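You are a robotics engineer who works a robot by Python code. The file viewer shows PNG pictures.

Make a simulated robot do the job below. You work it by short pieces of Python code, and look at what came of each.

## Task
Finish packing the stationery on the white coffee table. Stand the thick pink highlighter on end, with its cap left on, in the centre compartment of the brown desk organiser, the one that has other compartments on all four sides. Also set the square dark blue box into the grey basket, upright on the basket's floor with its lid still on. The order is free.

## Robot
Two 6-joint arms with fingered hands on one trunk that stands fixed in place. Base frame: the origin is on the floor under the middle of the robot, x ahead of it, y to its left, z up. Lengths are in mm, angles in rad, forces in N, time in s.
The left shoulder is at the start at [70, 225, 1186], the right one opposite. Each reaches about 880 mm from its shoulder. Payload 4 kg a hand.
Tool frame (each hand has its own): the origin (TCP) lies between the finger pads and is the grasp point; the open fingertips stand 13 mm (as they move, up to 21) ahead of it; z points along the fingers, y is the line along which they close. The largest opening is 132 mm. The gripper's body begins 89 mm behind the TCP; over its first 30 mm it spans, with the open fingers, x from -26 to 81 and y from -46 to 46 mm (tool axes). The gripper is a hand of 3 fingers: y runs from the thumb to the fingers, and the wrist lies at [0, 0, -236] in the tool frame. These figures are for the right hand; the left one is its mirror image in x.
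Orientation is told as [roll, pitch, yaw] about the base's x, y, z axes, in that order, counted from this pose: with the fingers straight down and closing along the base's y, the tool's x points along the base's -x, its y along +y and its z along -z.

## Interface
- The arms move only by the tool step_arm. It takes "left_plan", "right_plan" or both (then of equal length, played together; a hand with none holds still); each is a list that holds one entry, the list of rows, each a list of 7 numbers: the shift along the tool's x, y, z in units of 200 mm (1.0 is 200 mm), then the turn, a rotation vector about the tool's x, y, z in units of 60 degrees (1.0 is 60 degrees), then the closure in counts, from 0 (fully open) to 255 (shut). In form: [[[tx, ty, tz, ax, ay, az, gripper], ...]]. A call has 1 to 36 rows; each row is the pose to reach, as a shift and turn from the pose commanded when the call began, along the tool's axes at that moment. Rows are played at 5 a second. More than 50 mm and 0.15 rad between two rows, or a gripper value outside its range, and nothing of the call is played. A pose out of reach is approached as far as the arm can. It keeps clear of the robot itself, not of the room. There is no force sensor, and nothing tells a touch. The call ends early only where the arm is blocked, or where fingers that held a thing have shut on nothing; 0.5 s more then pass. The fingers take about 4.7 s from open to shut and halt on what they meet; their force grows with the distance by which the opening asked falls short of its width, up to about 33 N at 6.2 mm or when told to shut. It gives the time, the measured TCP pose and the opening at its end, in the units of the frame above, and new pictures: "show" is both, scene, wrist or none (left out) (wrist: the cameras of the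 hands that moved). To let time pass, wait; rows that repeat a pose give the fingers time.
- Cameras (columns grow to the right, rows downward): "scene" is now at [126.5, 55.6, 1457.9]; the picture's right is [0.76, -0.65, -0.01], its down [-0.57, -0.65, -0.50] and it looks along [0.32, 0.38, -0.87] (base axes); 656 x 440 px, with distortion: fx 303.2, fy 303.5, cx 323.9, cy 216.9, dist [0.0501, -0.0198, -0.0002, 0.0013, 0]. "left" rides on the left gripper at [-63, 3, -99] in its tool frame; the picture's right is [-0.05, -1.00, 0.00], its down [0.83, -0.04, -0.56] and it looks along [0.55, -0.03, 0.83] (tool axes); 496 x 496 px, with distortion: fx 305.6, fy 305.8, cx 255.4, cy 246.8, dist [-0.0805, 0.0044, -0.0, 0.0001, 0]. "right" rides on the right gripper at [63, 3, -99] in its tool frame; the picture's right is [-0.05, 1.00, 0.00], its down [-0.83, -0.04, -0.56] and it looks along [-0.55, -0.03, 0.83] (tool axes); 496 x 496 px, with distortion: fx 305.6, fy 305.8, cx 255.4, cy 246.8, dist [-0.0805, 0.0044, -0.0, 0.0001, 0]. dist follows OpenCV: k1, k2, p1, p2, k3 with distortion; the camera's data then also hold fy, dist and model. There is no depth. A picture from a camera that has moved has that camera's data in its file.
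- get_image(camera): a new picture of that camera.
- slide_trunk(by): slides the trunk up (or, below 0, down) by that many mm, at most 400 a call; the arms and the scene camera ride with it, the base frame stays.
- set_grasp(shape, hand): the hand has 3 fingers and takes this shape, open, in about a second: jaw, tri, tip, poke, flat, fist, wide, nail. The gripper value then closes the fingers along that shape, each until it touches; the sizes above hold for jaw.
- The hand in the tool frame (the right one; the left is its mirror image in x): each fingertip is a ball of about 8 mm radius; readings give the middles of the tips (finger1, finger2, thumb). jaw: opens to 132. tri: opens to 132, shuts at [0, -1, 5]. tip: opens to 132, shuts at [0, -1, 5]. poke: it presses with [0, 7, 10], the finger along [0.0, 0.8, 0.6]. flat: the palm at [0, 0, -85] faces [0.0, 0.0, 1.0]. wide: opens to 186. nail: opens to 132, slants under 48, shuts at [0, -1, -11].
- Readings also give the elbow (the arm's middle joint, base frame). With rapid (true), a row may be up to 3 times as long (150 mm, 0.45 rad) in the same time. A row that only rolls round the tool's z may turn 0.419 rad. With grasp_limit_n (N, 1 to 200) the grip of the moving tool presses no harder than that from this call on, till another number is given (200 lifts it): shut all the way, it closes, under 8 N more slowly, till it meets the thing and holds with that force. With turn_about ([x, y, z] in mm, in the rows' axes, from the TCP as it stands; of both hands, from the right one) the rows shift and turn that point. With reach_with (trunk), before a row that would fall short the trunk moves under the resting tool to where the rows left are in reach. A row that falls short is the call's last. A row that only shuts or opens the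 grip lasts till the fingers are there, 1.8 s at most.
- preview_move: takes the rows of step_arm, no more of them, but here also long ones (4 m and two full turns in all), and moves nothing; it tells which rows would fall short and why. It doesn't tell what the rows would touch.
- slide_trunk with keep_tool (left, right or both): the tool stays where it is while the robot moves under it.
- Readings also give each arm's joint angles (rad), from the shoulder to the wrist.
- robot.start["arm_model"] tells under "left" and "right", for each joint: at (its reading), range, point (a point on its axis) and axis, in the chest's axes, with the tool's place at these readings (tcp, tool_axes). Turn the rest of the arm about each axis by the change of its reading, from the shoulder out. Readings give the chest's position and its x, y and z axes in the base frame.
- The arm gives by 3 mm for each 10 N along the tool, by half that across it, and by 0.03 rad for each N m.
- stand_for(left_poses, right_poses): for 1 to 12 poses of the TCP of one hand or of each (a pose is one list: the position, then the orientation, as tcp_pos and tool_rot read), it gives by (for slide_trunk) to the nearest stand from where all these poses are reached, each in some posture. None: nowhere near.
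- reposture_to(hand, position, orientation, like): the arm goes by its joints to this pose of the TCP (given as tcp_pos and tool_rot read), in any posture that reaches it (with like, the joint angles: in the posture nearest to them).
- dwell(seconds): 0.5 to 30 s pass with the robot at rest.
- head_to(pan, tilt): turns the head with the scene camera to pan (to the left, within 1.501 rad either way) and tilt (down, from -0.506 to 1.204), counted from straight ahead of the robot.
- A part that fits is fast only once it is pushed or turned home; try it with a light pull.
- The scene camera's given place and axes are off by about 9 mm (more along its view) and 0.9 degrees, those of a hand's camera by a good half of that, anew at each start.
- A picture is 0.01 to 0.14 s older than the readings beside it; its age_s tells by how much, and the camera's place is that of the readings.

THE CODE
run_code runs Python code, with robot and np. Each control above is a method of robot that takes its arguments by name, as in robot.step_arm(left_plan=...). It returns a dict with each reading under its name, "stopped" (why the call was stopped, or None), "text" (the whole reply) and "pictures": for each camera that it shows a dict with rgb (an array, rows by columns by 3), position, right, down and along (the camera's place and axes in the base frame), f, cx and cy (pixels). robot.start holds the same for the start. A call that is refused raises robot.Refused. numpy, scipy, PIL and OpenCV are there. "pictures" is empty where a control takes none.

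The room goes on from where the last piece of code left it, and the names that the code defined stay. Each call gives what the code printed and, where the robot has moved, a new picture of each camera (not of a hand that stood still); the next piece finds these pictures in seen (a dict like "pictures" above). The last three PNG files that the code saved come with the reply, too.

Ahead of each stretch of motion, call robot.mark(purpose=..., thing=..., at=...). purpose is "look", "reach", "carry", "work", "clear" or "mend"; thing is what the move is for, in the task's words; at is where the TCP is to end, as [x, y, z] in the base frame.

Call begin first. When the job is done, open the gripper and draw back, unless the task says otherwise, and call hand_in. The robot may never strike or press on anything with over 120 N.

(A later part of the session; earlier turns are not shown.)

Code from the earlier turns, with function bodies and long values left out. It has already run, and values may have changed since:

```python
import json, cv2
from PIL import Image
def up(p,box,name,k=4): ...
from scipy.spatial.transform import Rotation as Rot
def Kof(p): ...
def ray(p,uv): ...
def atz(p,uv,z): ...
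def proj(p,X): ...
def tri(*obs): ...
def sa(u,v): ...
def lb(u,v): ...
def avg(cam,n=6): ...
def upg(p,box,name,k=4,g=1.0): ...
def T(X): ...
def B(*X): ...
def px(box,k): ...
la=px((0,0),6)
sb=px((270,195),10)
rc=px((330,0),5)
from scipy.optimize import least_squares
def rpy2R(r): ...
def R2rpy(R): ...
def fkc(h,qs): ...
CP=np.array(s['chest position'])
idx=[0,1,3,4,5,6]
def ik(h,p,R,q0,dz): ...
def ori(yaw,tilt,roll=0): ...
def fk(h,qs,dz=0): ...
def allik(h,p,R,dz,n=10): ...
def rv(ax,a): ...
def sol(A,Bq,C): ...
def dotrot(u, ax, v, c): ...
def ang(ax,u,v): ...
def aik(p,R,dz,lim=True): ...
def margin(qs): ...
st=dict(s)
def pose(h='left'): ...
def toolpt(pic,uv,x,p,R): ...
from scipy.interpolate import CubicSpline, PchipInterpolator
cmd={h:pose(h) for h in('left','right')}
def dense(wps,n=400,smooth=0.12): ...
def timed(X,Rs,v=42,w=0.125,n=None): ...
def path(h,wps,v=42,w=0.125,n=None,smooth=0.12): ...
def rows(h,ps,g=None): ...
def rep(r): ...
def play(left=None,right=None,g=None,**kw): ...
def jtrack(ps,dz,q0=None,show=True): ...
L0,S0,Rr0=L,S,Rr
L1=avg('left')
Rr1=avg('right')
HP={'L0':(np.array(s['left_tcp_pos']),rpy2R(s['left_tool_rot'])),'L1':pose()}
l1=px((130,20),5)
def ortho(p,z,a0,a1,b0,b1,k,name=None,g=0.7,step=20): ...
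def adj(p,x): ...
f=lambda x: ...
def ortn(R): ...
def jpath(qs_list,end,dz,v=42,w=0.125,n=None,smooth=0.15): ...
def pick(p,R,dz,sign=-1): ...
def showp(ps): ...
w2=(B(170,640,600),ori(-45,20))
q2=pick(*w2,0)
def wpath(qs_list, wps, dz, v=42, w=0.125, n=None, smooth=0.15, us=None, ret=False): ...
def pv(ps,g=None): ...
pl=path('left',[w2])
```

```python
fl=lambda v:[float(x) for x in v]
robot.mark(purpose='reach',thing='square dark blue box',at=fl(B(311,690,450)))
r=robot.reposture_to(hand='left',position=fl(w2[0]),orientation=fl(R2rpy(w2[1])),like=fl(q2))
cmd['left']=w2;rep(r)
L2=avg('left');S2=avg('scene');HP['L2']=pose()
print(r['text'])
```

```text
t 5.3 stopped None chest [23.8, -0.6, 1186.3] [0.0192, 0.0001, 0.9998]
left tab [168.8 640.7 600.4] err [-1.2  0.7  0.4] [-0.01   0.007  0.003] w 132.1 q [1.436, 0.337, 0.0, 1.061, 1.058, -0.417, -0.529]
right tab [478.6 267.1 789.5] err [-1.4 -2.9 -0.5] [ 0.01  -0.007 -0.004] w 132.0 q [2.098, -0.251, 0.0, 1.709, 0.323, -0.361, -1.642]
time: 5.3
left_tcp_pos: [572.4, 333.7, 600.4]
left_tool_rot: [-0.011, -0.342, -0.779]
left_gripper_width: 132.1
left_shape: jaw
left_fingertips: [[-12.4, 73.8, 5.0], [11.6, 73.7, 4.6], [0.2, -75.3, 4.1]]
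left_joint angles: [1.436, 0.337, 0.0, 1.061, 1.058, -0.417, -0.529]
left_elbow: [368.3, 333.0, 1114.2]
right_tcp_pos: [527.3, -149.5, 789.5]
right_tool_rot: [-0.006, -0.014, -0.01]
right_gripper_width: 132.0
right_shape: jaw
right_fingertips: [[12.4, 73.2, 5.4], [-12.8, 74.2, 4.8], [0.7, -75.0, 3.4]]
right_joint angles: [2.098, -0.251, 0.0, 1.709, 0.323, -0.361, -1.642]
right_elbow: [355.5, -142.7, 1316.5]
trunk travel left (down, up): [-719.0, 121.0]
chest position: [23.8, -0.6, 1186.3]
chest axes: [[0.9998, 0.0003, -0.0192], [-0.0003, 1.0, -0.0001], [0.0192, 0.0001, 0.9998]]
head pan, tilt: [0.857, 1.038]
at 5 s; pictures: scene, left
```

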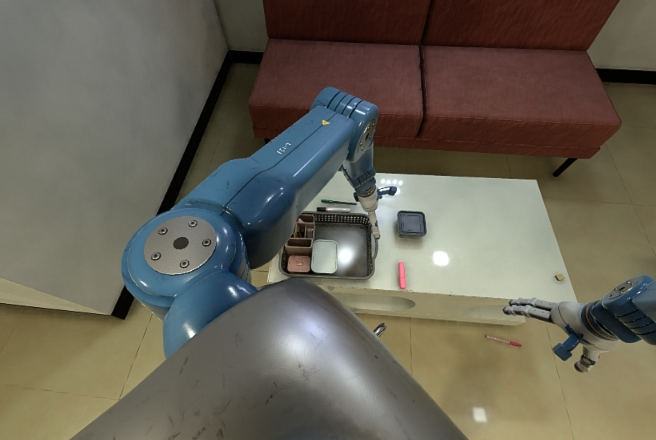

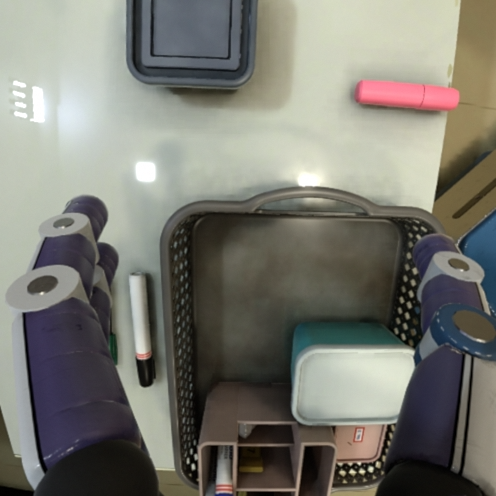

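```python
upg(L2,(110,0,280,110),'a.png',7,0.6)
upg(L2,(180,310,430,496),'b.png',5,0.7)
upg(L2,(345,65,475,125),'c.png',9,1)
```

```text
at 5 s; pictures: a.png, b.png, c.png
```

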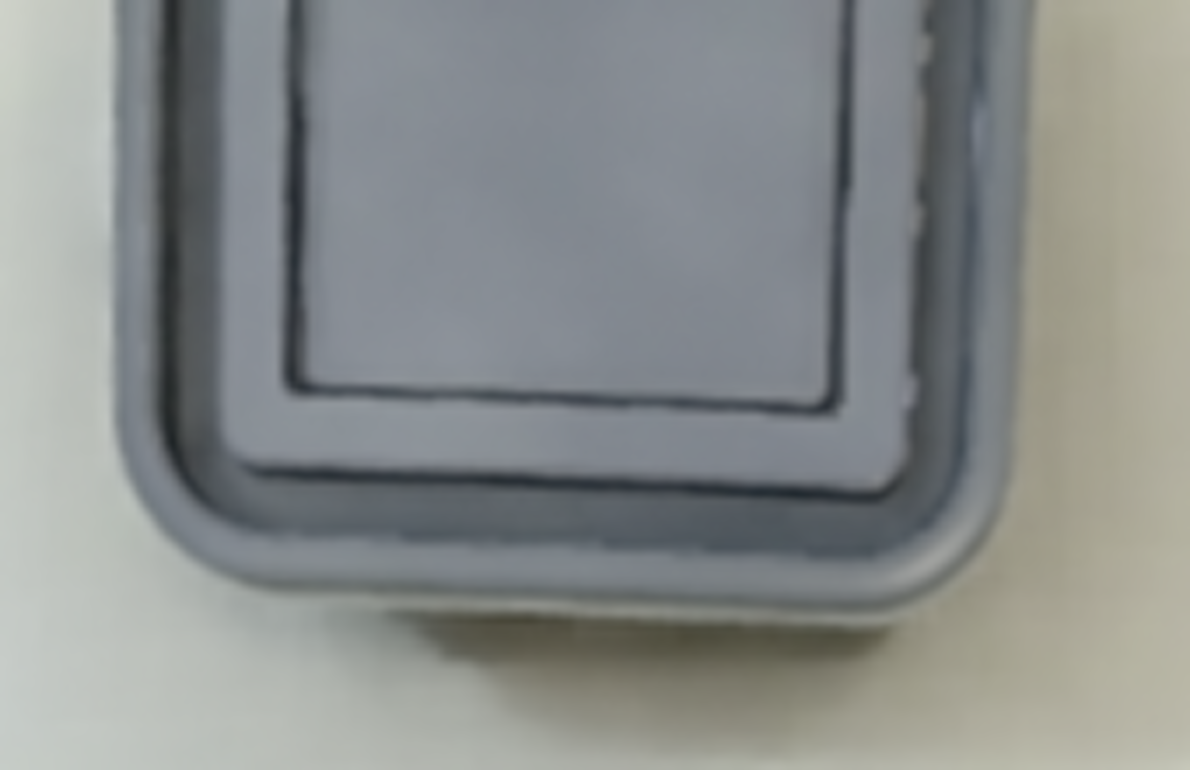

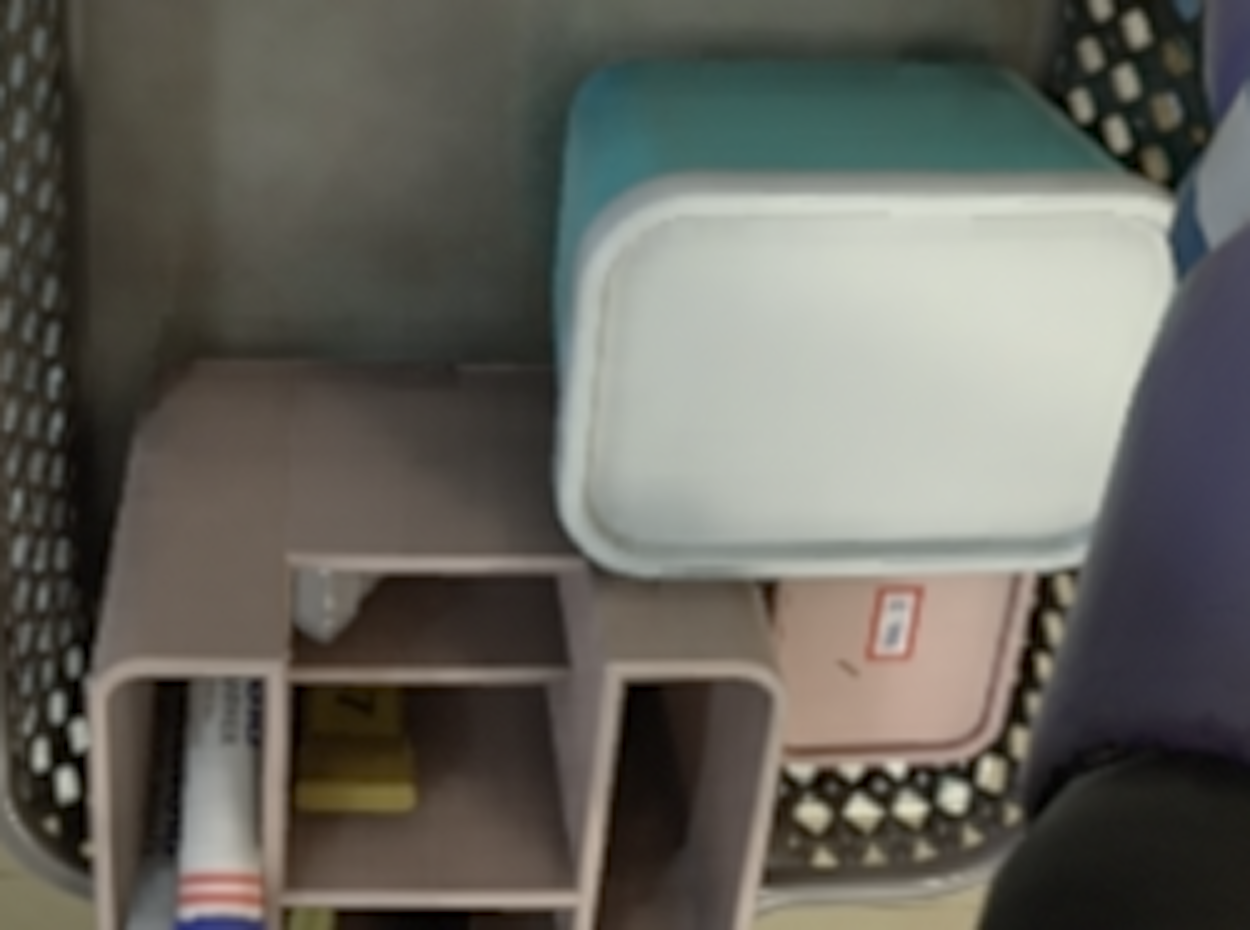

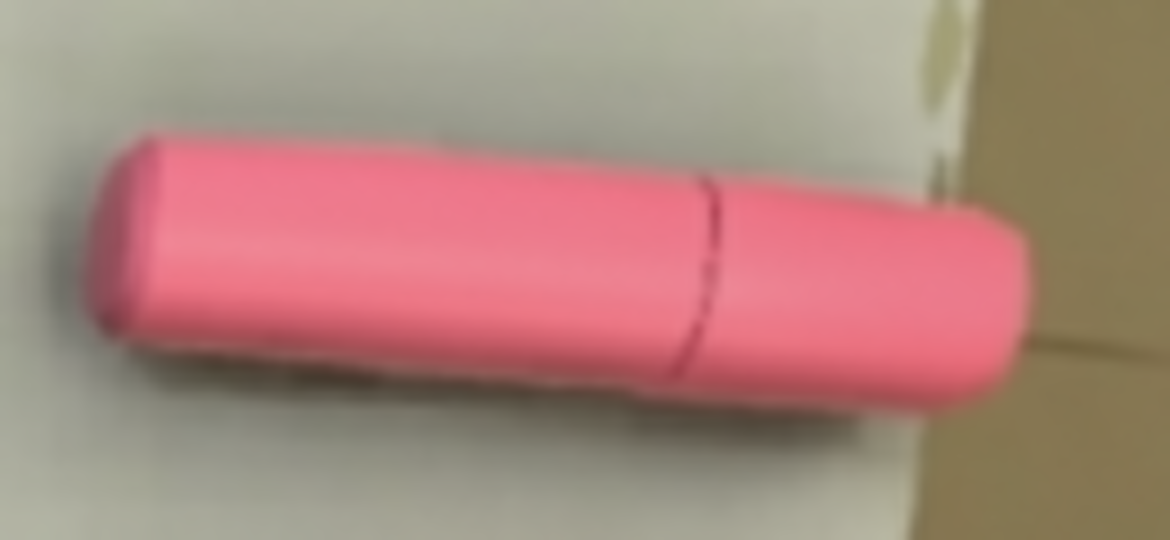

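```python
robot.mark(purpose='reach',thing='square dark blue box',at=fl(B(311,690,450)))
r=robot.slide_trunk(by=-320,keep_tool='left')
DZ=r['chest position'][2]-CP[2];cmd['right']=(cmd['right'][0]+[0,0,DZ],cmd['right'][1]);rep(r)
print(fk('left',r['left_joint angles'],DZ)[0],r['left_tcp_pos'],R2rpy(fk('left',r['left_joint angles'],DZ)[1]),r['left_tool_rot'])
L3=avg('left');S3=avg('scene');HP['L3']=pose();Rr3=avg('right')
print(L2['position'],L3['position'],L2['along'],L3['along'])
upg(S3,(250,110,490,260),'a.png',5,0.7)
```

```text
t 10.4 stopped None chest [16.6, 0.4, 867.9] [0.0191, 0.0, 0.9998]
left tab [170.2 640.6 600.3] err [0.2 0.6 0.3] [-0.001 -0.001 -0.002] w 132.1 q [2.426, 0.574, 0.0, 1.723, -0.19, -0.478, 0.511]
right tab [477.8 266.8 470.8] err [-2.2 -3.2 -0.8] [ 0.011 -0.006 -0.002] w 132.0 q [2.086, -0.244, 0.0, 1.681, 0.3, -0.375, -1.625]
[573.141 332.541 599.193] [573.3, 332.6, 600.3] [ 0.    -0.35  -0.788] [-0.001, -0.35, -0.787]
[593.9 318.4 714. ] [591.9 316.1 716.6] [-0.198  0.144 -0.97 ] [-0.187  0.146 -0.971]
at 10 s; pictures: scene, right, a.png
```

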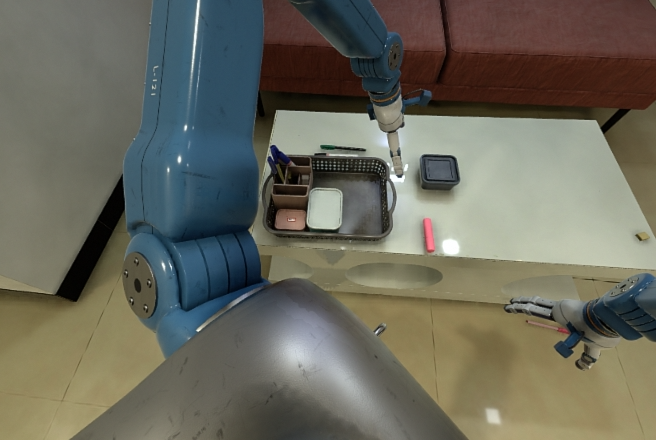

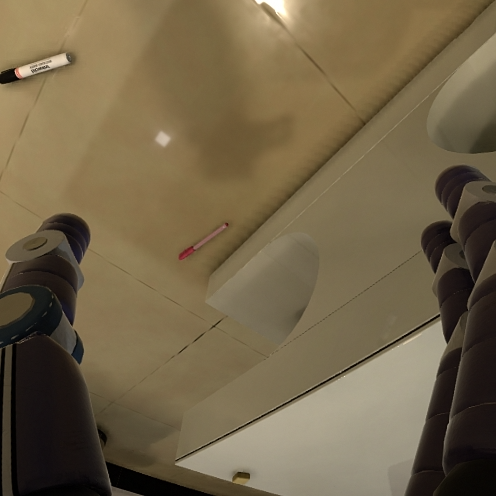

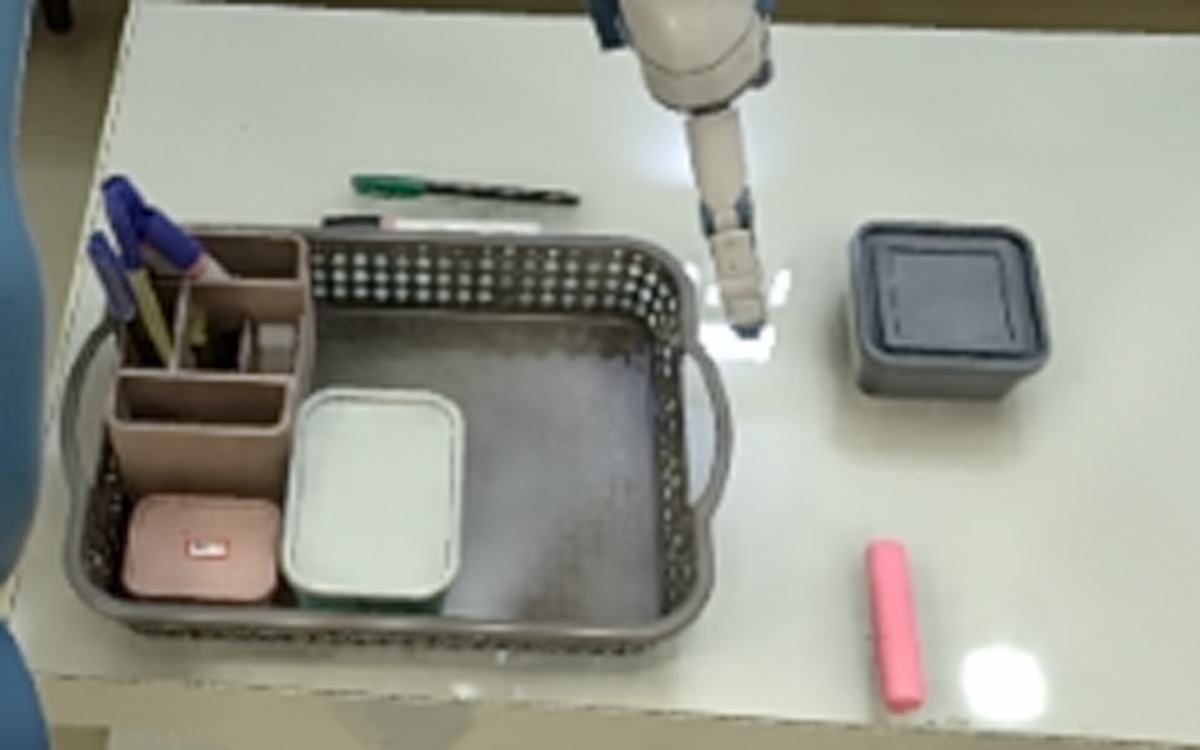

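```python
l2=px((180,310),5);s3=px((250,110),5);l2a=px((110,0),7);l2c=px((345,65),9)
PIC={'L0':L0,'L1':L1,'L2':L2,'L3':L3,'S3':S3,'S0':S0,'R0':Rr0,'R1':Rr1,'R3':Rr3}
OBS={
'd1L':{'L0':la(575,655),'L1':l1(335,872),'S3':s3(118,372)},
'd1R':{'L0':la(880,240),'L1':l1(710,497),'L2':l2(614,672),'S3':s3(292,378)},
'd1l':{'L0':la(650,532),'L1':l1(437,763),'L2':l2(587,899)},
'd2l':{'L0':la(367,263),'L1':l1(172,487),'L2':l2(283,895)},
'd2r':{'L0':la(542,113),'L1':l1(340,355),'L2':l2(288,675)},
'd2R':{'L1':l1(432,187),'L2':l2(276,668),'S3':s3(303,284)},
'label':{'L0':la(1125,716),'L1':l1(800,920),'L2':l2(895,624),'S3':s3(207,549),'S0':sb(297,690)},
'scr':{'L0':la(1050,730),'L1':l1(724,932),'L2':l2(848,668)},
'yel':{'L0':la(511,295),'L1':l1(288,525),'L2':l2(357,795)},
'pen1':{'L0':la(195,600),'L1':l1(38,847)},
'corner':{'L0':lb(522,582),'L1':(250,282),'S0':sa(68,492)},
'stain':{'L2':l2c(940,55),'R0':rc(67,308),'R1':px((430,60),12)(25,380)},
'farc':{'R0':(302,432),'R1':(354,384),'S0':sa(1146,80),'S3':(596,120)},
'nrc':{'R0':(98,336),'R1':(206.5,297),'R3':(175,463)},
'lidFL':{'L2':l2a(295,385),'S3':s3(891,259)},
'lidNL':{'L2':l2a(832,407),'S3':s3(898,336)},
'mk':{'L2':(137.5,272),'S3':s3(541,228)},
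}
def adjc(p,x):
    o=dict(p);C=np.stack([p['right'],p['down'],p['along']],1)
    o['position']=p['position']+C@x[:3];C2=C@Rot.from_rotvec(x[3:6]).as_matrix()
    o['right'],o['down'],o['along']=C2.T;return o
def BA(show=True):
    global XC,PTS
    names=list(OBS);X0=np.array([tri(*[(PIC[k],uv) for k,uv in OBS[n].items()])[0] for n in names])
    sg=np.array([[3.5]*3+[.006]*3,[3.5]*3+[.006]*3,[20]*3+[.02]*3])
    def f(x):
        xc=x[:18].reshape(3,6)*sg;X=x[18:].reshape(-1,3);ps={k:adjc(p,xc['LRS'.index(k[0])]) for k,p in PIC.items()}
        return np.r_[np.concatenate([(proj(ps[k],X[i])[0]-uv)/0.7 for i,n in enumerate(names) for k,uv in OBS[n].items()]),x[:18]]
    r=least_squares(f,np.r_[np.zeros(18),X0.ravel()],loss='soft_l1',f_scale=2)
    XC=r.x[:18].reshape(3,6)*sg;PTS=dict(zip(names,r.x[18:].reshape(-1,3)));j=0
    sd_=np.sqrt(np.diag(np.linalg.inv(r.jac.T@r.jac)))
    print(XC,'\n sd',sd_[:6]*sg[0])
    for n in names:
        k=2*len(OBS[n])
        if show: print(n,T(PTS[n]).round(1),(r.fun[j:j+k]*.7).round(1))
        j+=k
def C(k): return adjc(PIC[k],XC['LRS'.index(k[0])])
BA()
# how consistent are L2 and L3 (same place, other posture)?
g2=cv2.cvtColor(L2['rgb'],cv2.COLOR_RGB2GRAY);g3=cv2.cvtColor(L3['rgb'],cv2.COLOR_RGB2GRAY)
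for n in OBS:
    if 'L2' in OBS[n]:
        u=cv2.calcOpticalFlowPyrLK(g2,g3,np.float32([[OBS[n]['L2']]]),None,winSize=(15,15))[0][0,0]
        print(n,(u-OBS[n]['L2']).round(1),(proj(C('L3'),PTS[n])-proj(C('L2'),PTS[n]))[0].round(1))
```

```text
[[  0.559  -2.569  -4.002   0.001   0.001  -0.006]
 [  0.735  -0.152   6.644  -0.005  -0.01    0.007]
 [-10.296  -2.851  -0.832  -0.006   0.006  -0.006]] 
 sd [2.407 2.033 2.825 0.004 0.004 0.003]
d1L [-134.   578.   495.3] [ 0.2 -0.4 -0.2  0.4  0.3 -0.1]
d1R [-43.7 580.7 495.7] [-0.8  0.3  0.4 -0.   0.1 -0.3  0.  -0.2]
d1l [-106.9  579.7  495. ] [ 0.9  0.1 -0.1 -0.1 -0.6  0.4]
d2l [-108.1  640.7  493.7] [ 0.  -0.4  0.1  0.4 -0.3  0.1]
d2r [-75.4 640.8 469.2] [ 0.2 -0.  -0.5 -0.3  0.5 -0. ]
d2R [-45.9 643.8 494.4] [-0.  -0.1  0.2 -0.1 -0.6 -0.3]
label [-82.6 502.8 447.6] [-0.2 -0.2 -0.1 -0.   0.3 -0.1  0.3 -0.2 -0.4  0.4]
scr [-96.3 511.5 447. ] [-0.2 -0.1 -0.2 -0.1  0.4 -0.1]
yel [-100.9  625.9  476.3] [-0.1  0.1  0.2  0.  -0.2 -0. ]
pen1 [-144.3  611.6  552.9] [-0.1  0.2  0.1 -0.2]
corner [-193.9  442.3  403.2] [-0.1  0.6  0.1 -0.4  0.1 -0.1]
stain [309.8 451.9 407. ] [ 0.1  0.1  0.4 -0.2 -0.6  0.5]
farc [858.3 964.2 405. ] [-0.5 -0.7  0.6  0.4 -0.3 -0.2  0.4 -0.2]
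nrc [853.3 448.1 406.2] [-0.8 -0.3  0.3  0.8  0.3 -0.2]
lidFL [291.3 730.7 436.2] [ 0.  -0.2 -0.6  0. ]
lidNL [287.5 664.8 448.7] [ 0. -0. -0.  0.]
mk [ 91.3 752.7 419.1] [-0.2  0.3  0.8  1. ]
d1R [2.4 2.6] [-0.4  0.4]
d1l [2.3 8.4] [0.1 0.6]
d2l [1.4 2.6] [0.2 0.4]
d2r [2.5 2.2] [0.2 0.5]
d2R [2.6 2.2] [-0.1  0.3]
label [ -7.7 -29.4] [0.3 0.9]
scr [2.6 2.5] [0.4 0.9]
yel [22.8  7.3] [0.2 0.5]
stain [  5.5 -41.4] [-2.3  1.6]
lidFL [2.4 4.3] [-0.2  4.5]
lidNL [1.2 3.8] [-1.5  3.9]
mk [2.7 2.2] [0.9 1.5]
at 10 s; pictures: none, as the robot has not moved
```

```python
def track(ga,gb,uv,guess,r=7,sr=5):
    t=cv2.getRectSubPix(ga.astype(np.float32),(2*r+1,2*r+1),tuple(map(float,uv)));w=cv2.getRectSubPix(gb.astype(np.float32),(2*(r+sr)+1,)*2,tuple(map(float,guess)))
    m=cv2.matchTemplate(w,t,cv2.TM_CCOEFF_NORMED);m2=cv2.resize(m,None,fx=10,fy=10,interpolation=cv2.INTER_CUBIC)
    y,x=np.unravel_index(m2.argmax(),m2.shape);return (guess[0]+(x+.5)/10-.5-sr,guess[1]+(y+.5)/10-.5-sr),m.max()
for n in OBS:
    if 'L2' in OBS[n]:
        u0=np.array(OBS[n]['L2']);u,sc=track(g2,g3,u0,u0+[2,3],sr=3);OBS[n]['L3']=u;print(n,(u-u0).round(1),round(sc,2))
UP={'L0','L1','L2','S0','R0','R1'}
def BA(show=True):
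    global XC,PTS,CAM
    names=list(OBS);ks=list(PIC);X0=np.array([tri(*[(PIC[k],uv) for k,uv in OBS[n].items()])[0] for n in names])
    sg=np.array([[3.5]*3+[.006]*3,[3.5]*3+[.006]*3,[20]*3+[.02]*3,[6]*3+[.002]*3]+[[0.8]*3+[.002]*3]*len(ks));N=sg.size
    def cams(x):
        xc=x[:N].reshape(-1,6)*sg
        return {k:adj(adjc(PIC[k],xc['LRS'.index(k[0])]),xc[4+i]+(xc[3] if k in UP else 0)) for i,k in enumerate(ks)}
    by={k:([i for i,n in enumerate(names) if k in OBS[n]],np.array([OBS[n][k] for n in names if k in OBS[n]])) for k in ks}
    def f(x):
        X=x[N:].reshape(-1,3);ps=cams(x)
        return np.r_[np.concatenate([((proj(ps[k],X[by[k][0]])-by[k][1])/0.6).ravel() for k in ks if by[k][0]]),x[:N]]
    r=least_squares(f,np.r_[np.zeros(N),X0.ravel()],loss='soft_l1',f_scale=2)
    XC=r.x[:N].reshape(-1,6)*sg;PTS=dict(zip(names,r.x[N:].reshape(-1,3)));CAM=cams(r.x)
    sd_=np.sqrt(np.diag(np.linalg.inv(r.jac.T@r.jac)))
    print(XC[:4],'\n sd',sd_[:6]*sg[0])
    for i,n in enumerate(names):
        if show: print(n,T(PTS[n]).round(1),'sd',sd_[N+3*i:N+3*i+3].round(1),'res',max(np.abs(proj(CAM[k],PTS[n])[0]-uv).max() for k,uv in OBS[n].items()).round(1))
def C(k): return CAM[k] if k in CAM else adjc(PIC[k],XC['LRS'.index(k[0])])
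BA()
ortho(C('L3'),450,230,380,620,770,5,'a.png',0.6,10)
ortho(C('L3'),480,-60,200,440,730,3.5,'b.png',0.7,20)
ortho(C('S3'),450,230,380,600,770,5,'c.png',0.6,10)
```

```text
d1R [2.4 2.6] 0.97
d1l [2.6 2.6] 0.96
d2l [1.9 2.1] 0.72
d2r [2.6 2.2] 0.92
d2R [2.6 2.2] 0.93
label [2.9 2.6] 0.88
scr [2.8 2.6] 0.75
yel [5.4 1.2] 0.87
stain [1.4 1.8] 0.98
lidFL [2.4 4.4] 0.97
lidNL [1.3 3.8] 0.97
mk [3.2 2.4] 0.95
[[  0.378  -1.593  -3.99    0.001   0.001  -0.006]
 [  0.189   0.732   5.383  -0.003  -0.007   0.005]
 [-14.789  -5.148   0.073  -0.009   0.009  -0.008]
 [ -1.614  -0.54    1.393  -0.      0.      0.   ]] 
 sd [2.643 2.236 3.4   0.004 0.005 0.004]
d1L [-135.4  575.9  497.5] sd [2.9 3.5 5.2] res 0.4
d1R [-45.3 578.7 498.1] sd [2.5 3.1 4.6] res 0.9
d1l [-108.4  577.5  497.2] sd [2.7 3.3 4.8] res 1.0
d2l [-109.7  638.7  495.5] sd [2.8 3.6 4.8] res 0.4
d2r [-77.1 638.8 471.2] sd [2.7 3.5 4.8] res 0.6
d2R [-47.5 641.7 496.5] sd [2.6 3.3 4.6] res 0.7
label [-84.1 500.9 449.9] sd [2.7 3.  5. ] res 0.3
scr [-97.8 509.6 449.4] sd [2.8 3.1 5. ] res 0.4
yel [-102.4  623.4  478. ] sd [2.8 3.6 4.9] res 2.6
pen1 [-145.7  609.5  554.9] sd [2.9 3.8 5.1] res 0.2
corner [-195.8  440.   404.4] sd [3.6 3.5 6.3] res 0.6
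stain [308.1 449.9 409.4] sd [2.2 2.9 4.9] res 0.4
farc [856.4 964.4 406.5] sd [11.1  5.2  8. ] res 0.3
nrc [852.6 448.1 406.9] sd [4.6 4.  4.9] res 0.3
lidFL [289.  727.7 440.1] sd [4.6 2.8 7.8] res 0.4
lidNL [285.3 662.5 452.4] sd [3.3 2.4 6.4] res 0.2
mk [ 89.7 750.3 420.5] sd [3.  4.3 6.8] res 1.1
at 10 s; pictures: a.png, b.png, c.png
```

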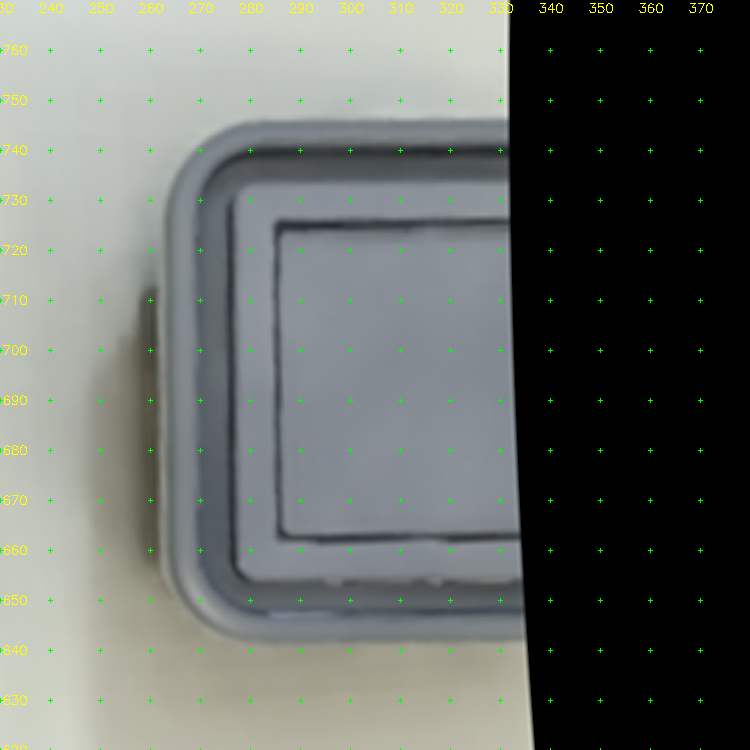

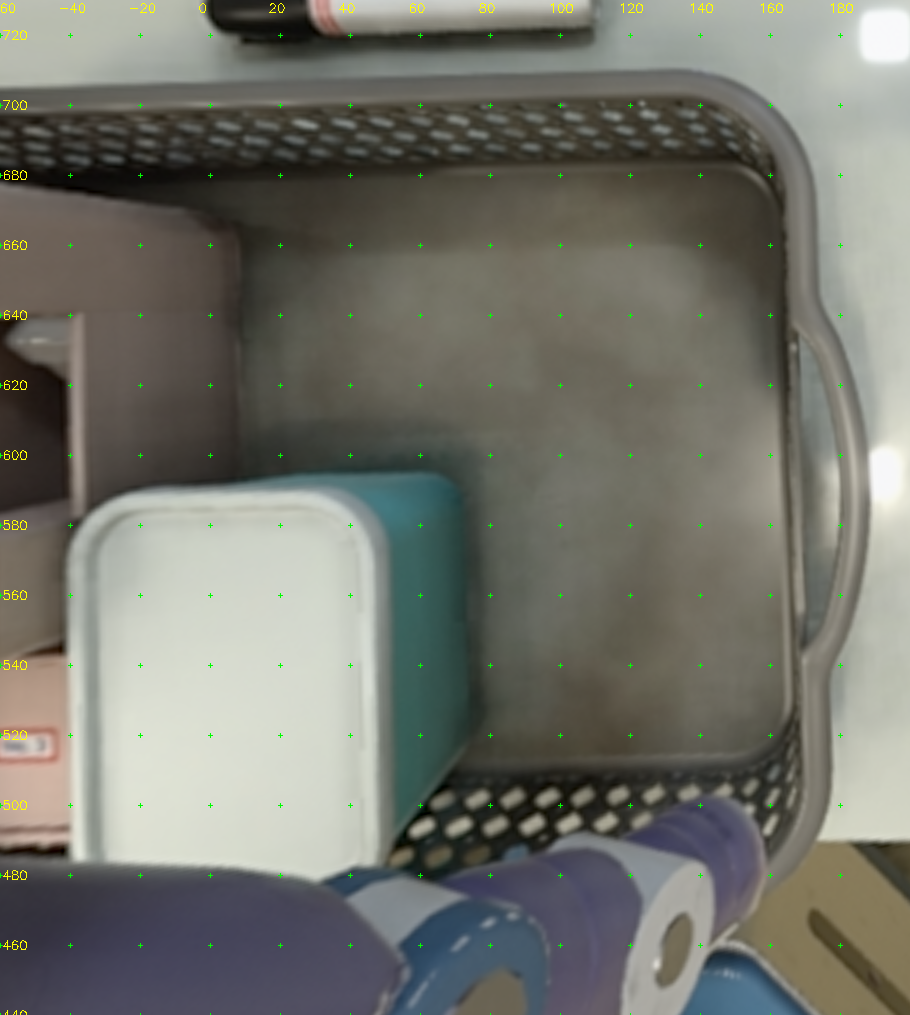

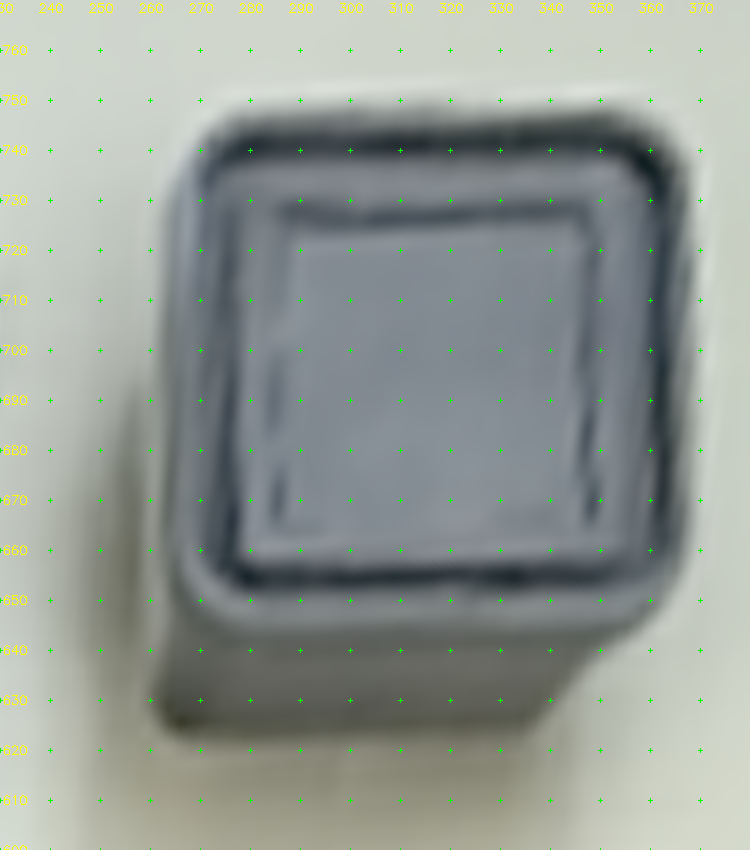

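```python
Rb=ori(-45,12)
w3=(B(315,694,495),Rb)
pl=path('left',[(B(300,690,545),Rb),w3],smooth=0.25);jtrack(pl,DZ);print(pv(pl))
robot.mark(purpose='reach',thing='square dark blue box',at=fl(B(315,694,440)))
r=play(pl)
def snap(k,scene=False):
    PIC[k]=avg('left');HP[k]=pose();return PIC[k]
L4=snap('L4')
upg(L4,(0,0,496,496),'a.png',2,0.7)
```

```text
[182. 645. 595.] [ 2.38  0.52  1.68 -0.1  -0.49  0.47] 0.59 elbow [ -56.  487. 1044.]
[207. 654. 585.] [ 2.29  0.42  1.57  0.03 -0.53  0.42] 0.67 elbow [ -17.  485. 1033.]
[239. 667. 571.] [ 2.18  0.31  1.4   0.12 -0.6   0.42] 0.71 elbow [  26.  482. 1010.]
[272. 679. 557.] [ 2.05  0.22  1.2   0.16 -0.7   0.46] 0.62 elbow [ 61. 479. 979.]
[300. 690. 534.] [ 1.91  0.16  0.98  0.17 -0.79  0.51] 0.57 elbow [ 85. 478. 936.]
[311. 693. 508.] [ 1.81  0.15  0.85  0.19 -0.81  0.52] 0.55 elbow [ 94. 478. 905.]
[315. 694. 495.] [ 1.76  0.14  0.79  0.2  -0.82  0.52] 0.54 elbow [ 97. 478. 889.]
every row is in reach
t 12.4 stopped None chest [16.6, 0.3, 867.9] [0.0191, -0.0001, 0.9998]
left tab [313.3 694.4 493.7] err [-1.7  0.4 -1.3] [-0.009  0.003 -0.003] w 132.1 q [1.738, 0.14, 0.0, 0.763, 0.199, -0.848, 0.52]
right tab [477.7 266.7 470.5] err [-2.3 -3.3 -1.1] [ 0.011 -0.006 -0.002] w 132.0 q [2.084, -0.244, 0.0, 1.681, 0.3, -0.375, -1.625]
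at 12 s; pictures: scene, left, a.png
```

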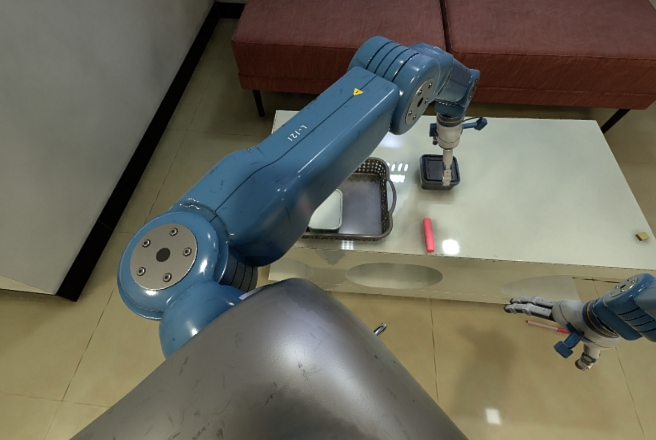

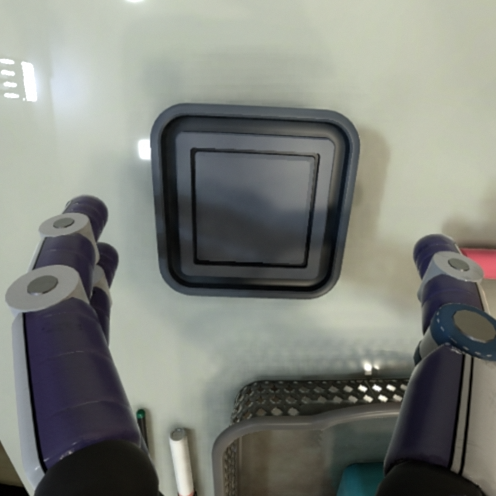

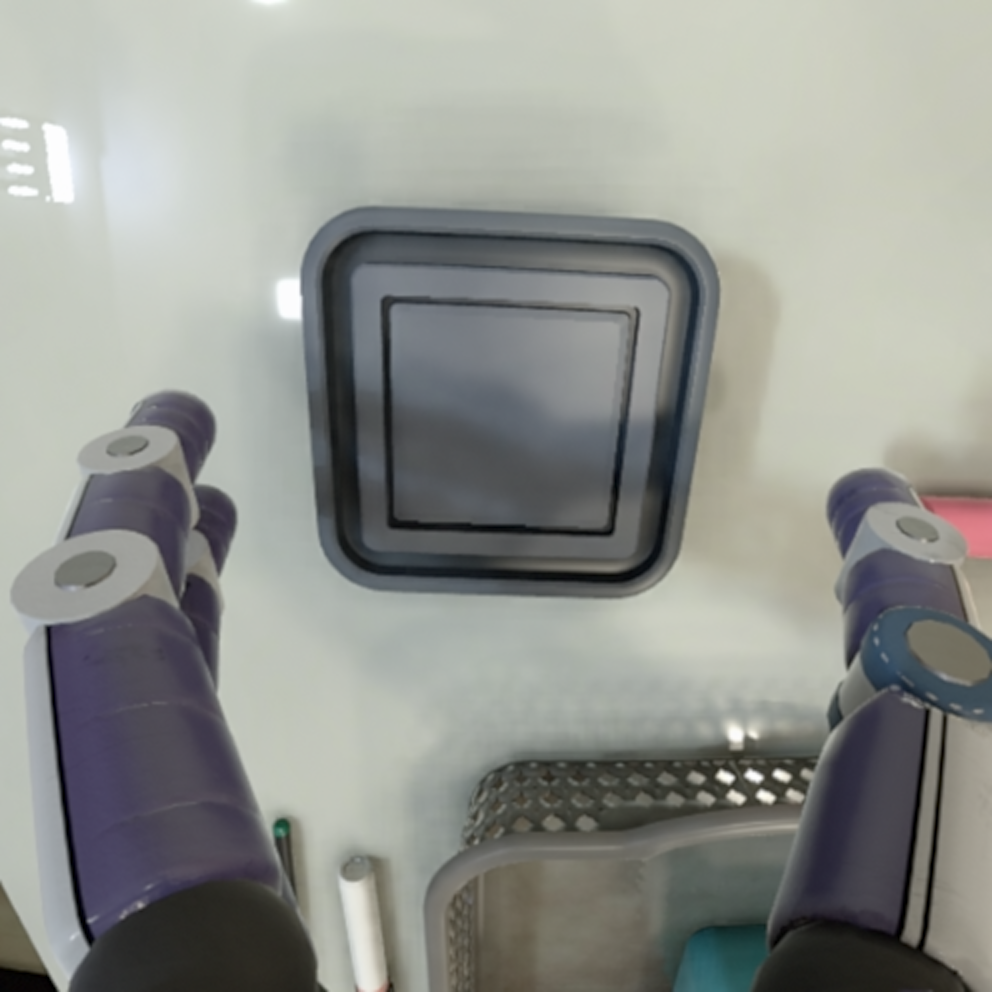

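```python
x2=px((0,0),2)
OBS['lidFL']['L4']=x2(390,525);OBS['lidNL']['L4']=x2(612,533);OBS['mk']['L4']=x2(355,868)
OBS['yel'].pop('L3');OBS['mk'].pop('S3')
BA()
print(proj(C('L4'),[HP['L4'][0]+HP['L4'][1]@np.array(t) for t in st['left_fingertips']])*2+.5, proj(L4,[HP['L4'][0]+HP['L4'][1]@np.array(t) for t in st['left_fingertips']])*2+.5)
a=ortho(C('L4'),455,250,380,630,760,4.5,None,0.7,10);b=ortho(C('L3'),455,250,380,630,760,4.5,None,0.7,10)
Image.fromarray(np.hstack([a,b])).save('a.png')
upg(S3,(410,145,470,200),'b.png',16,0.7)
```

```text
[[ 0.427 -2.291 -2.574  0.003  0.001 -0.005]
 [ 1.653  1.713  4.952 -0.005 -0.004  0.002]
 [-8.836  3.543 -2.754  0.001  0.003 -0.014]
 [-1.261 -0.253  1.783 -0.     0.    -0.   ]] 
 sd [2.484 2.134 3.099 0.004 0.005 0.004]
d1L [-135.3  576.7  495.1] sd [2.7 3.3 4.7] res 0.4
d1R [-44.8 579.3 496.1] sd [2.4 2.8 4.1] res 0.9
d1l [-108.1  578.2  494.9] sd [2.6 3.1 4.2] res 1.1
d2l [-109.3  639.6  493.3] sd [2.6 3.3 4.3] res 0.5
d2r [-76.5 639.6 469.1] sd [2.6 3.2 4.3] res 0.5
d2R [-46.9 642.5 494.5] sd [2.5 3.1 4.1] res 0.4
label [-83.7 501.5 447.7] sd [2.6 2.8 4.4] res 0.5
scr [-97.4 510.1 447.1] sd [2.6 2.9 4.5] res 0.3
yel [-102.1  624.6  476.1] sd [2.6 3.3 4.4] res 0.2
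pen1 [-145.6  610.3  552.9] sd [2.8 3.5 4.7] res 0.2
corner [-195.5  440.6  402.1] sd [3.5 3.3 5.9] res 0.6
stain [307.8 452.3 411.7] sd [2.1 2.9 4.4] res 0.4
farc [856.3 972.5 408. ] sd [11.   4.5  8. ] res 0.2
nrc [853.5 453.  408. ] sd [4.5 3.8 4.7] res 0.2
lidFL [285.7 724.3 451.9] sd [2.4 2.3 3.2] res 0.8
lidNL [286.1 662.8 452.2] sd [2.3 2.2 3.2] res 0.8
mk [ 89.  752.8 413.3] sd [2.8 2.8 3.7] res 0.2
[[131.55  406.785]
 [161.339 508.604]
 [859.652 500.679]] [[130.486 393.051]
 [161.389 497.806]
 [872.196 486.251]]
at 12 s; pictures: a.png, b.png
```

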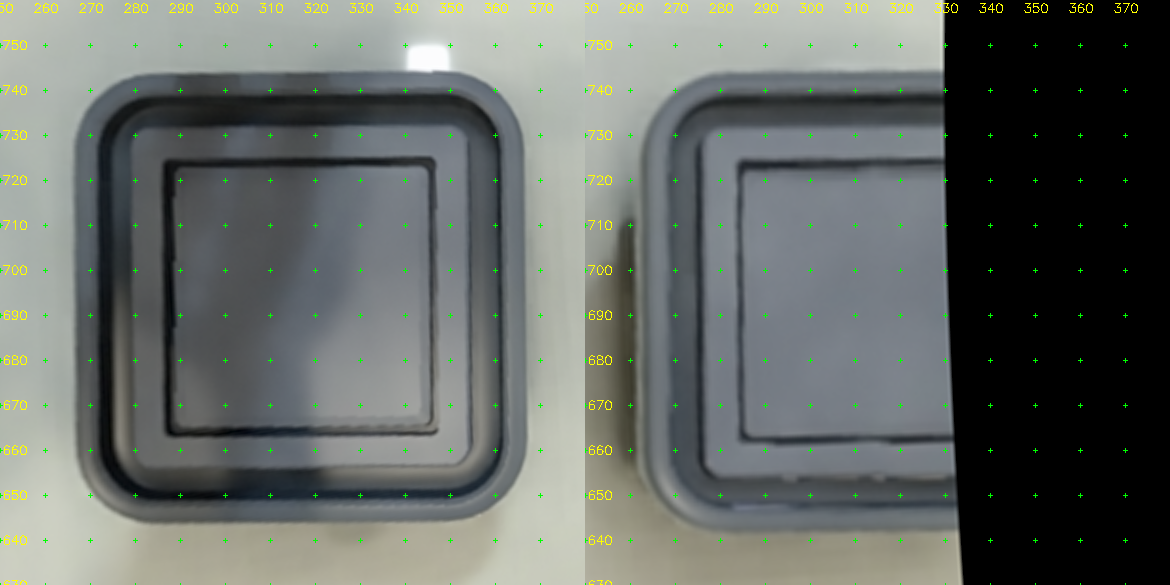

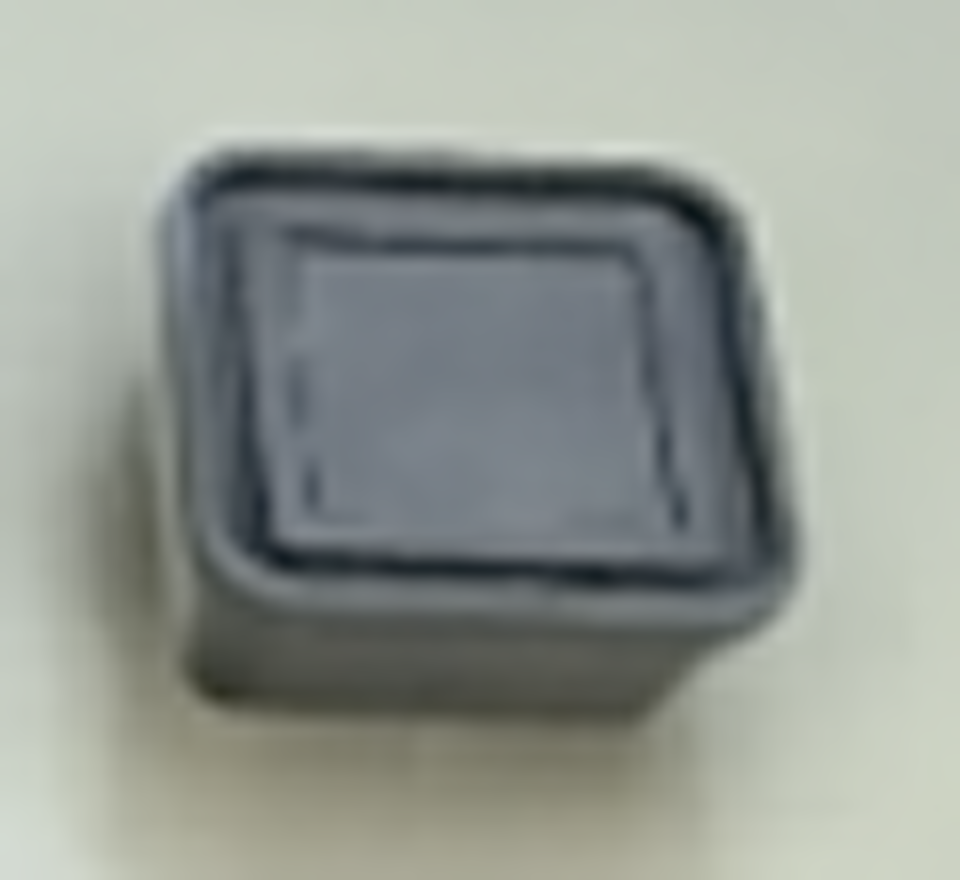

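```python
gb=(B(316,694,445),Rb)
pl=path('left',[gb],v=20)
robot.mark(purpose='reach',thing='square dark blue box',at=fl(gb[0]))
r=play(pl+[gb],g=[0]*len(pl)+[255],grasp_limit_n=12)
print(r['left_fingertips']);print(r['text'][-300:])
L5=snap('L5');S5=avg('scene')
upg(L5,(0,0,496,496),'a.png',2,0.7)
upg(S5,(400,120,490,200),'b.png',11,0.7)
```

```text
t 16.9 stopped None chest [16.8, 0.4, 867.9] [0.0194, 0.0, 0.9998]
left tab [315.7 692.4 444.3] err [-0.3 -1.6 -0.7] [-0.011  0.005 -0.003] w 93.6 q [1.566, 0.127, 0.0, 0.572, 0.222, -0.873, 0.522]
right tab [477.8 266.8 470.3] err [-2.2 -3.2 -1.3] [ 0.011 -0.006 -0.002] w 132.0 q [2.084, -0.244, 0.0, 1.681, 0.3, -0.375, -1.625]
[[-12.6, 55.3, 4.7], [12.2, 53.1, 5.3], [-0.5, -59.0, 4.1]]
625]
right_elbow: [357.9, -145.1, 994.3]
left joints allow a turn about the tool's z of: [3.491, -2.443]
trunk travel left (down, up): [-399.0, 441.0]
chest position: [16.8, 0.4, 867.9]
chest axes: [[0.9998, 0.0001, -0.0194], [-0.0001, 1.0, 0.0], [0.0194, 0.0, 0.9998]]
head pan, tilt: [0.857, 1.038]
at 17 s; pictures: scene, left, a.png, b.png
```

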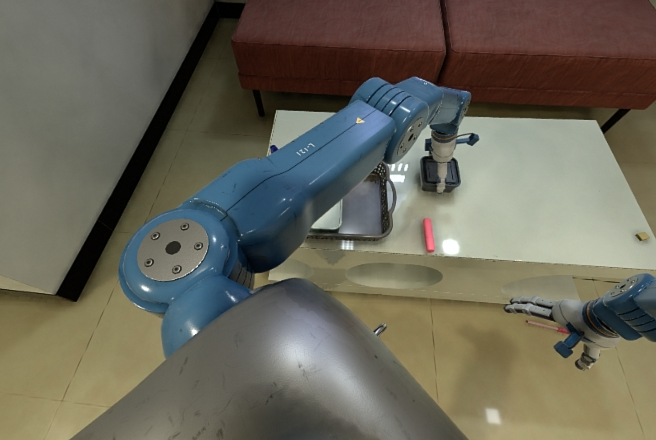

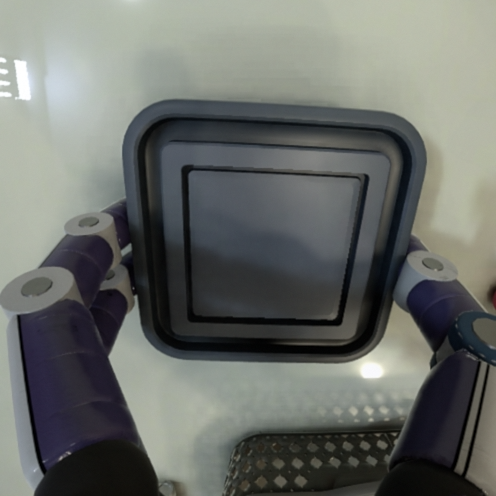

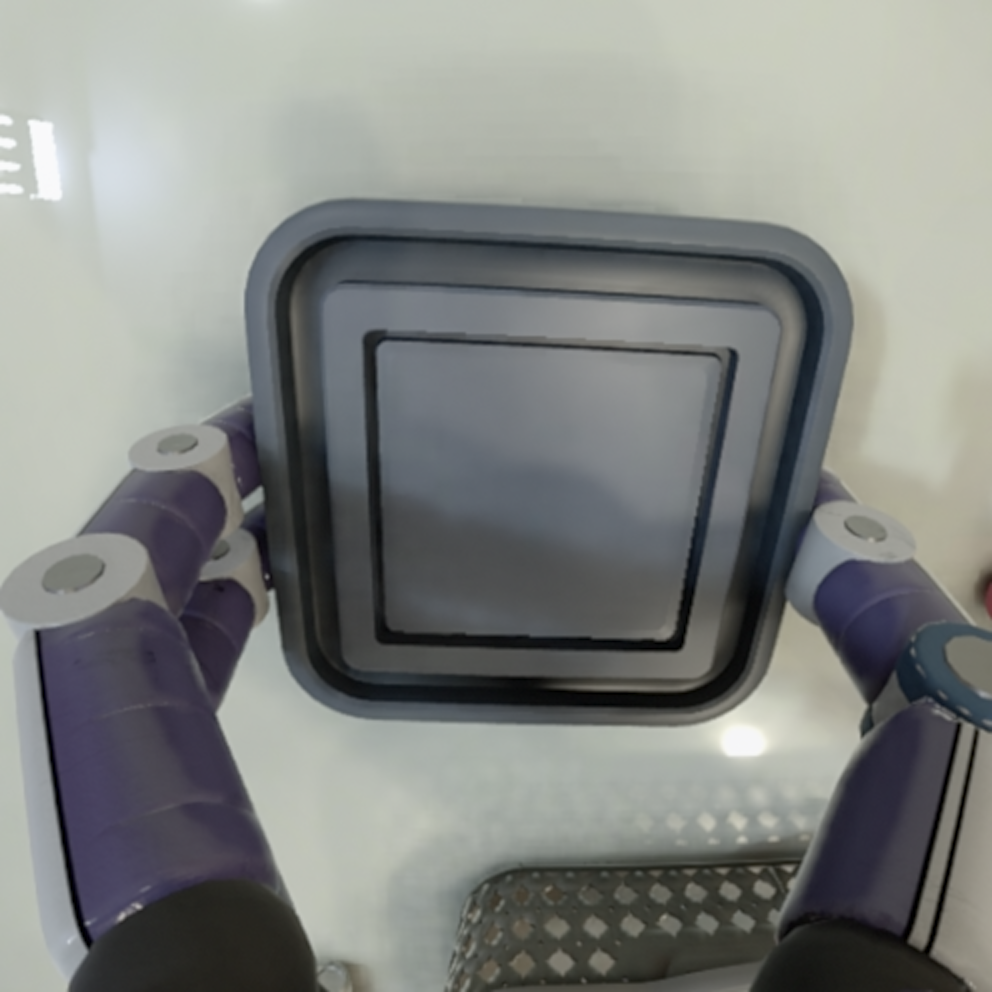

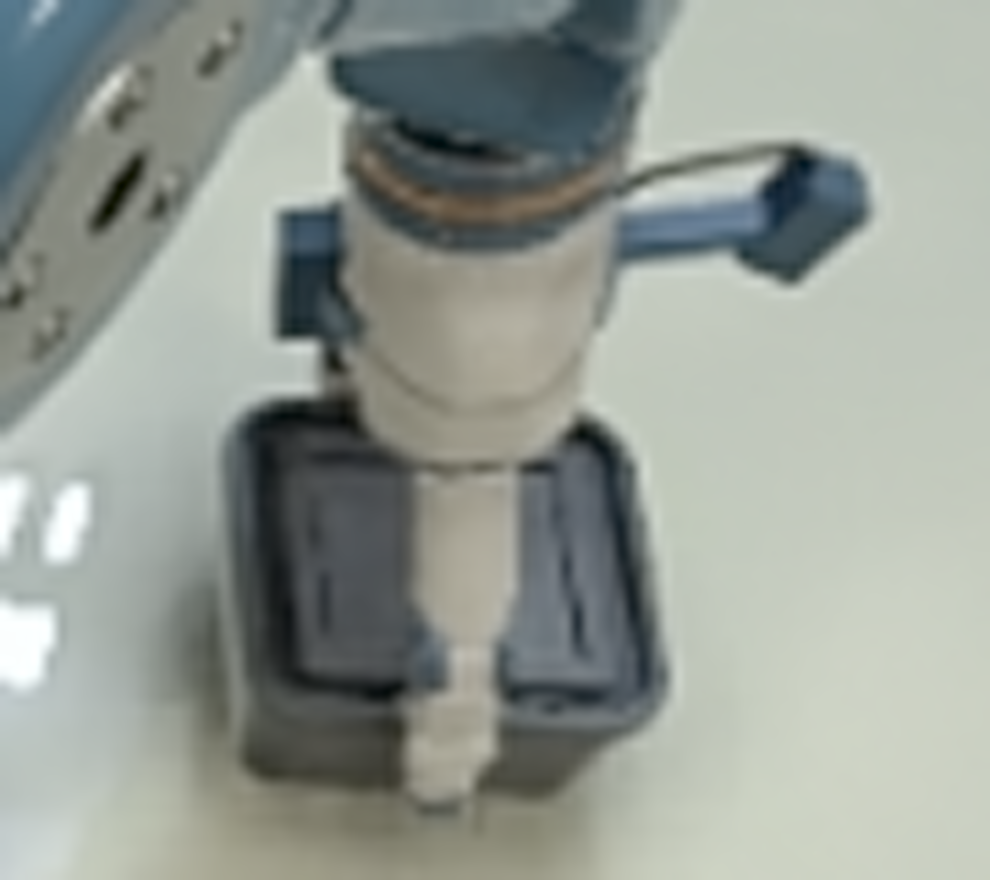

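```python
robot.mark(purpose='carry',thing='square dark blue box',at=fl(B(104,590,448)))
w=(B(312,692,490),Rb)
r=play(path('left',[w],v=22))
print(r['left_fingertips'])
L6=snap('L6');S6=avg('scene')
upg(S6,(400,110,490,200),'b.png',10,0.7)
```

```text
t 18.2 stopped None chest [16.7, 0.4, 867.9] [0.0193, 0.0001, 0.9998]
left tab [310.9 691.2 490.4] err [-1.1 -0.8  0.4] [-0.009  0.007 -0.004] w 93.7 q [1.749, 0.141, 0.0, 0.796, 0.199, -0.827, 0.515]
right tab [477.7 266.2 468.8] err [-2.3 -3.8 -2.8] [ 0.011 -0.006 -0.002] w 132.0 q [2.084, -0.243, 0.0, 1.681, 0.298, -0.374, -1.625]
[[-12.6, 55.3, 4.7], [12.2, 53.1, 5.3], [-0.5, -59.0, 4.1]]
at 18 s; pictures: scene, left, b.png
```

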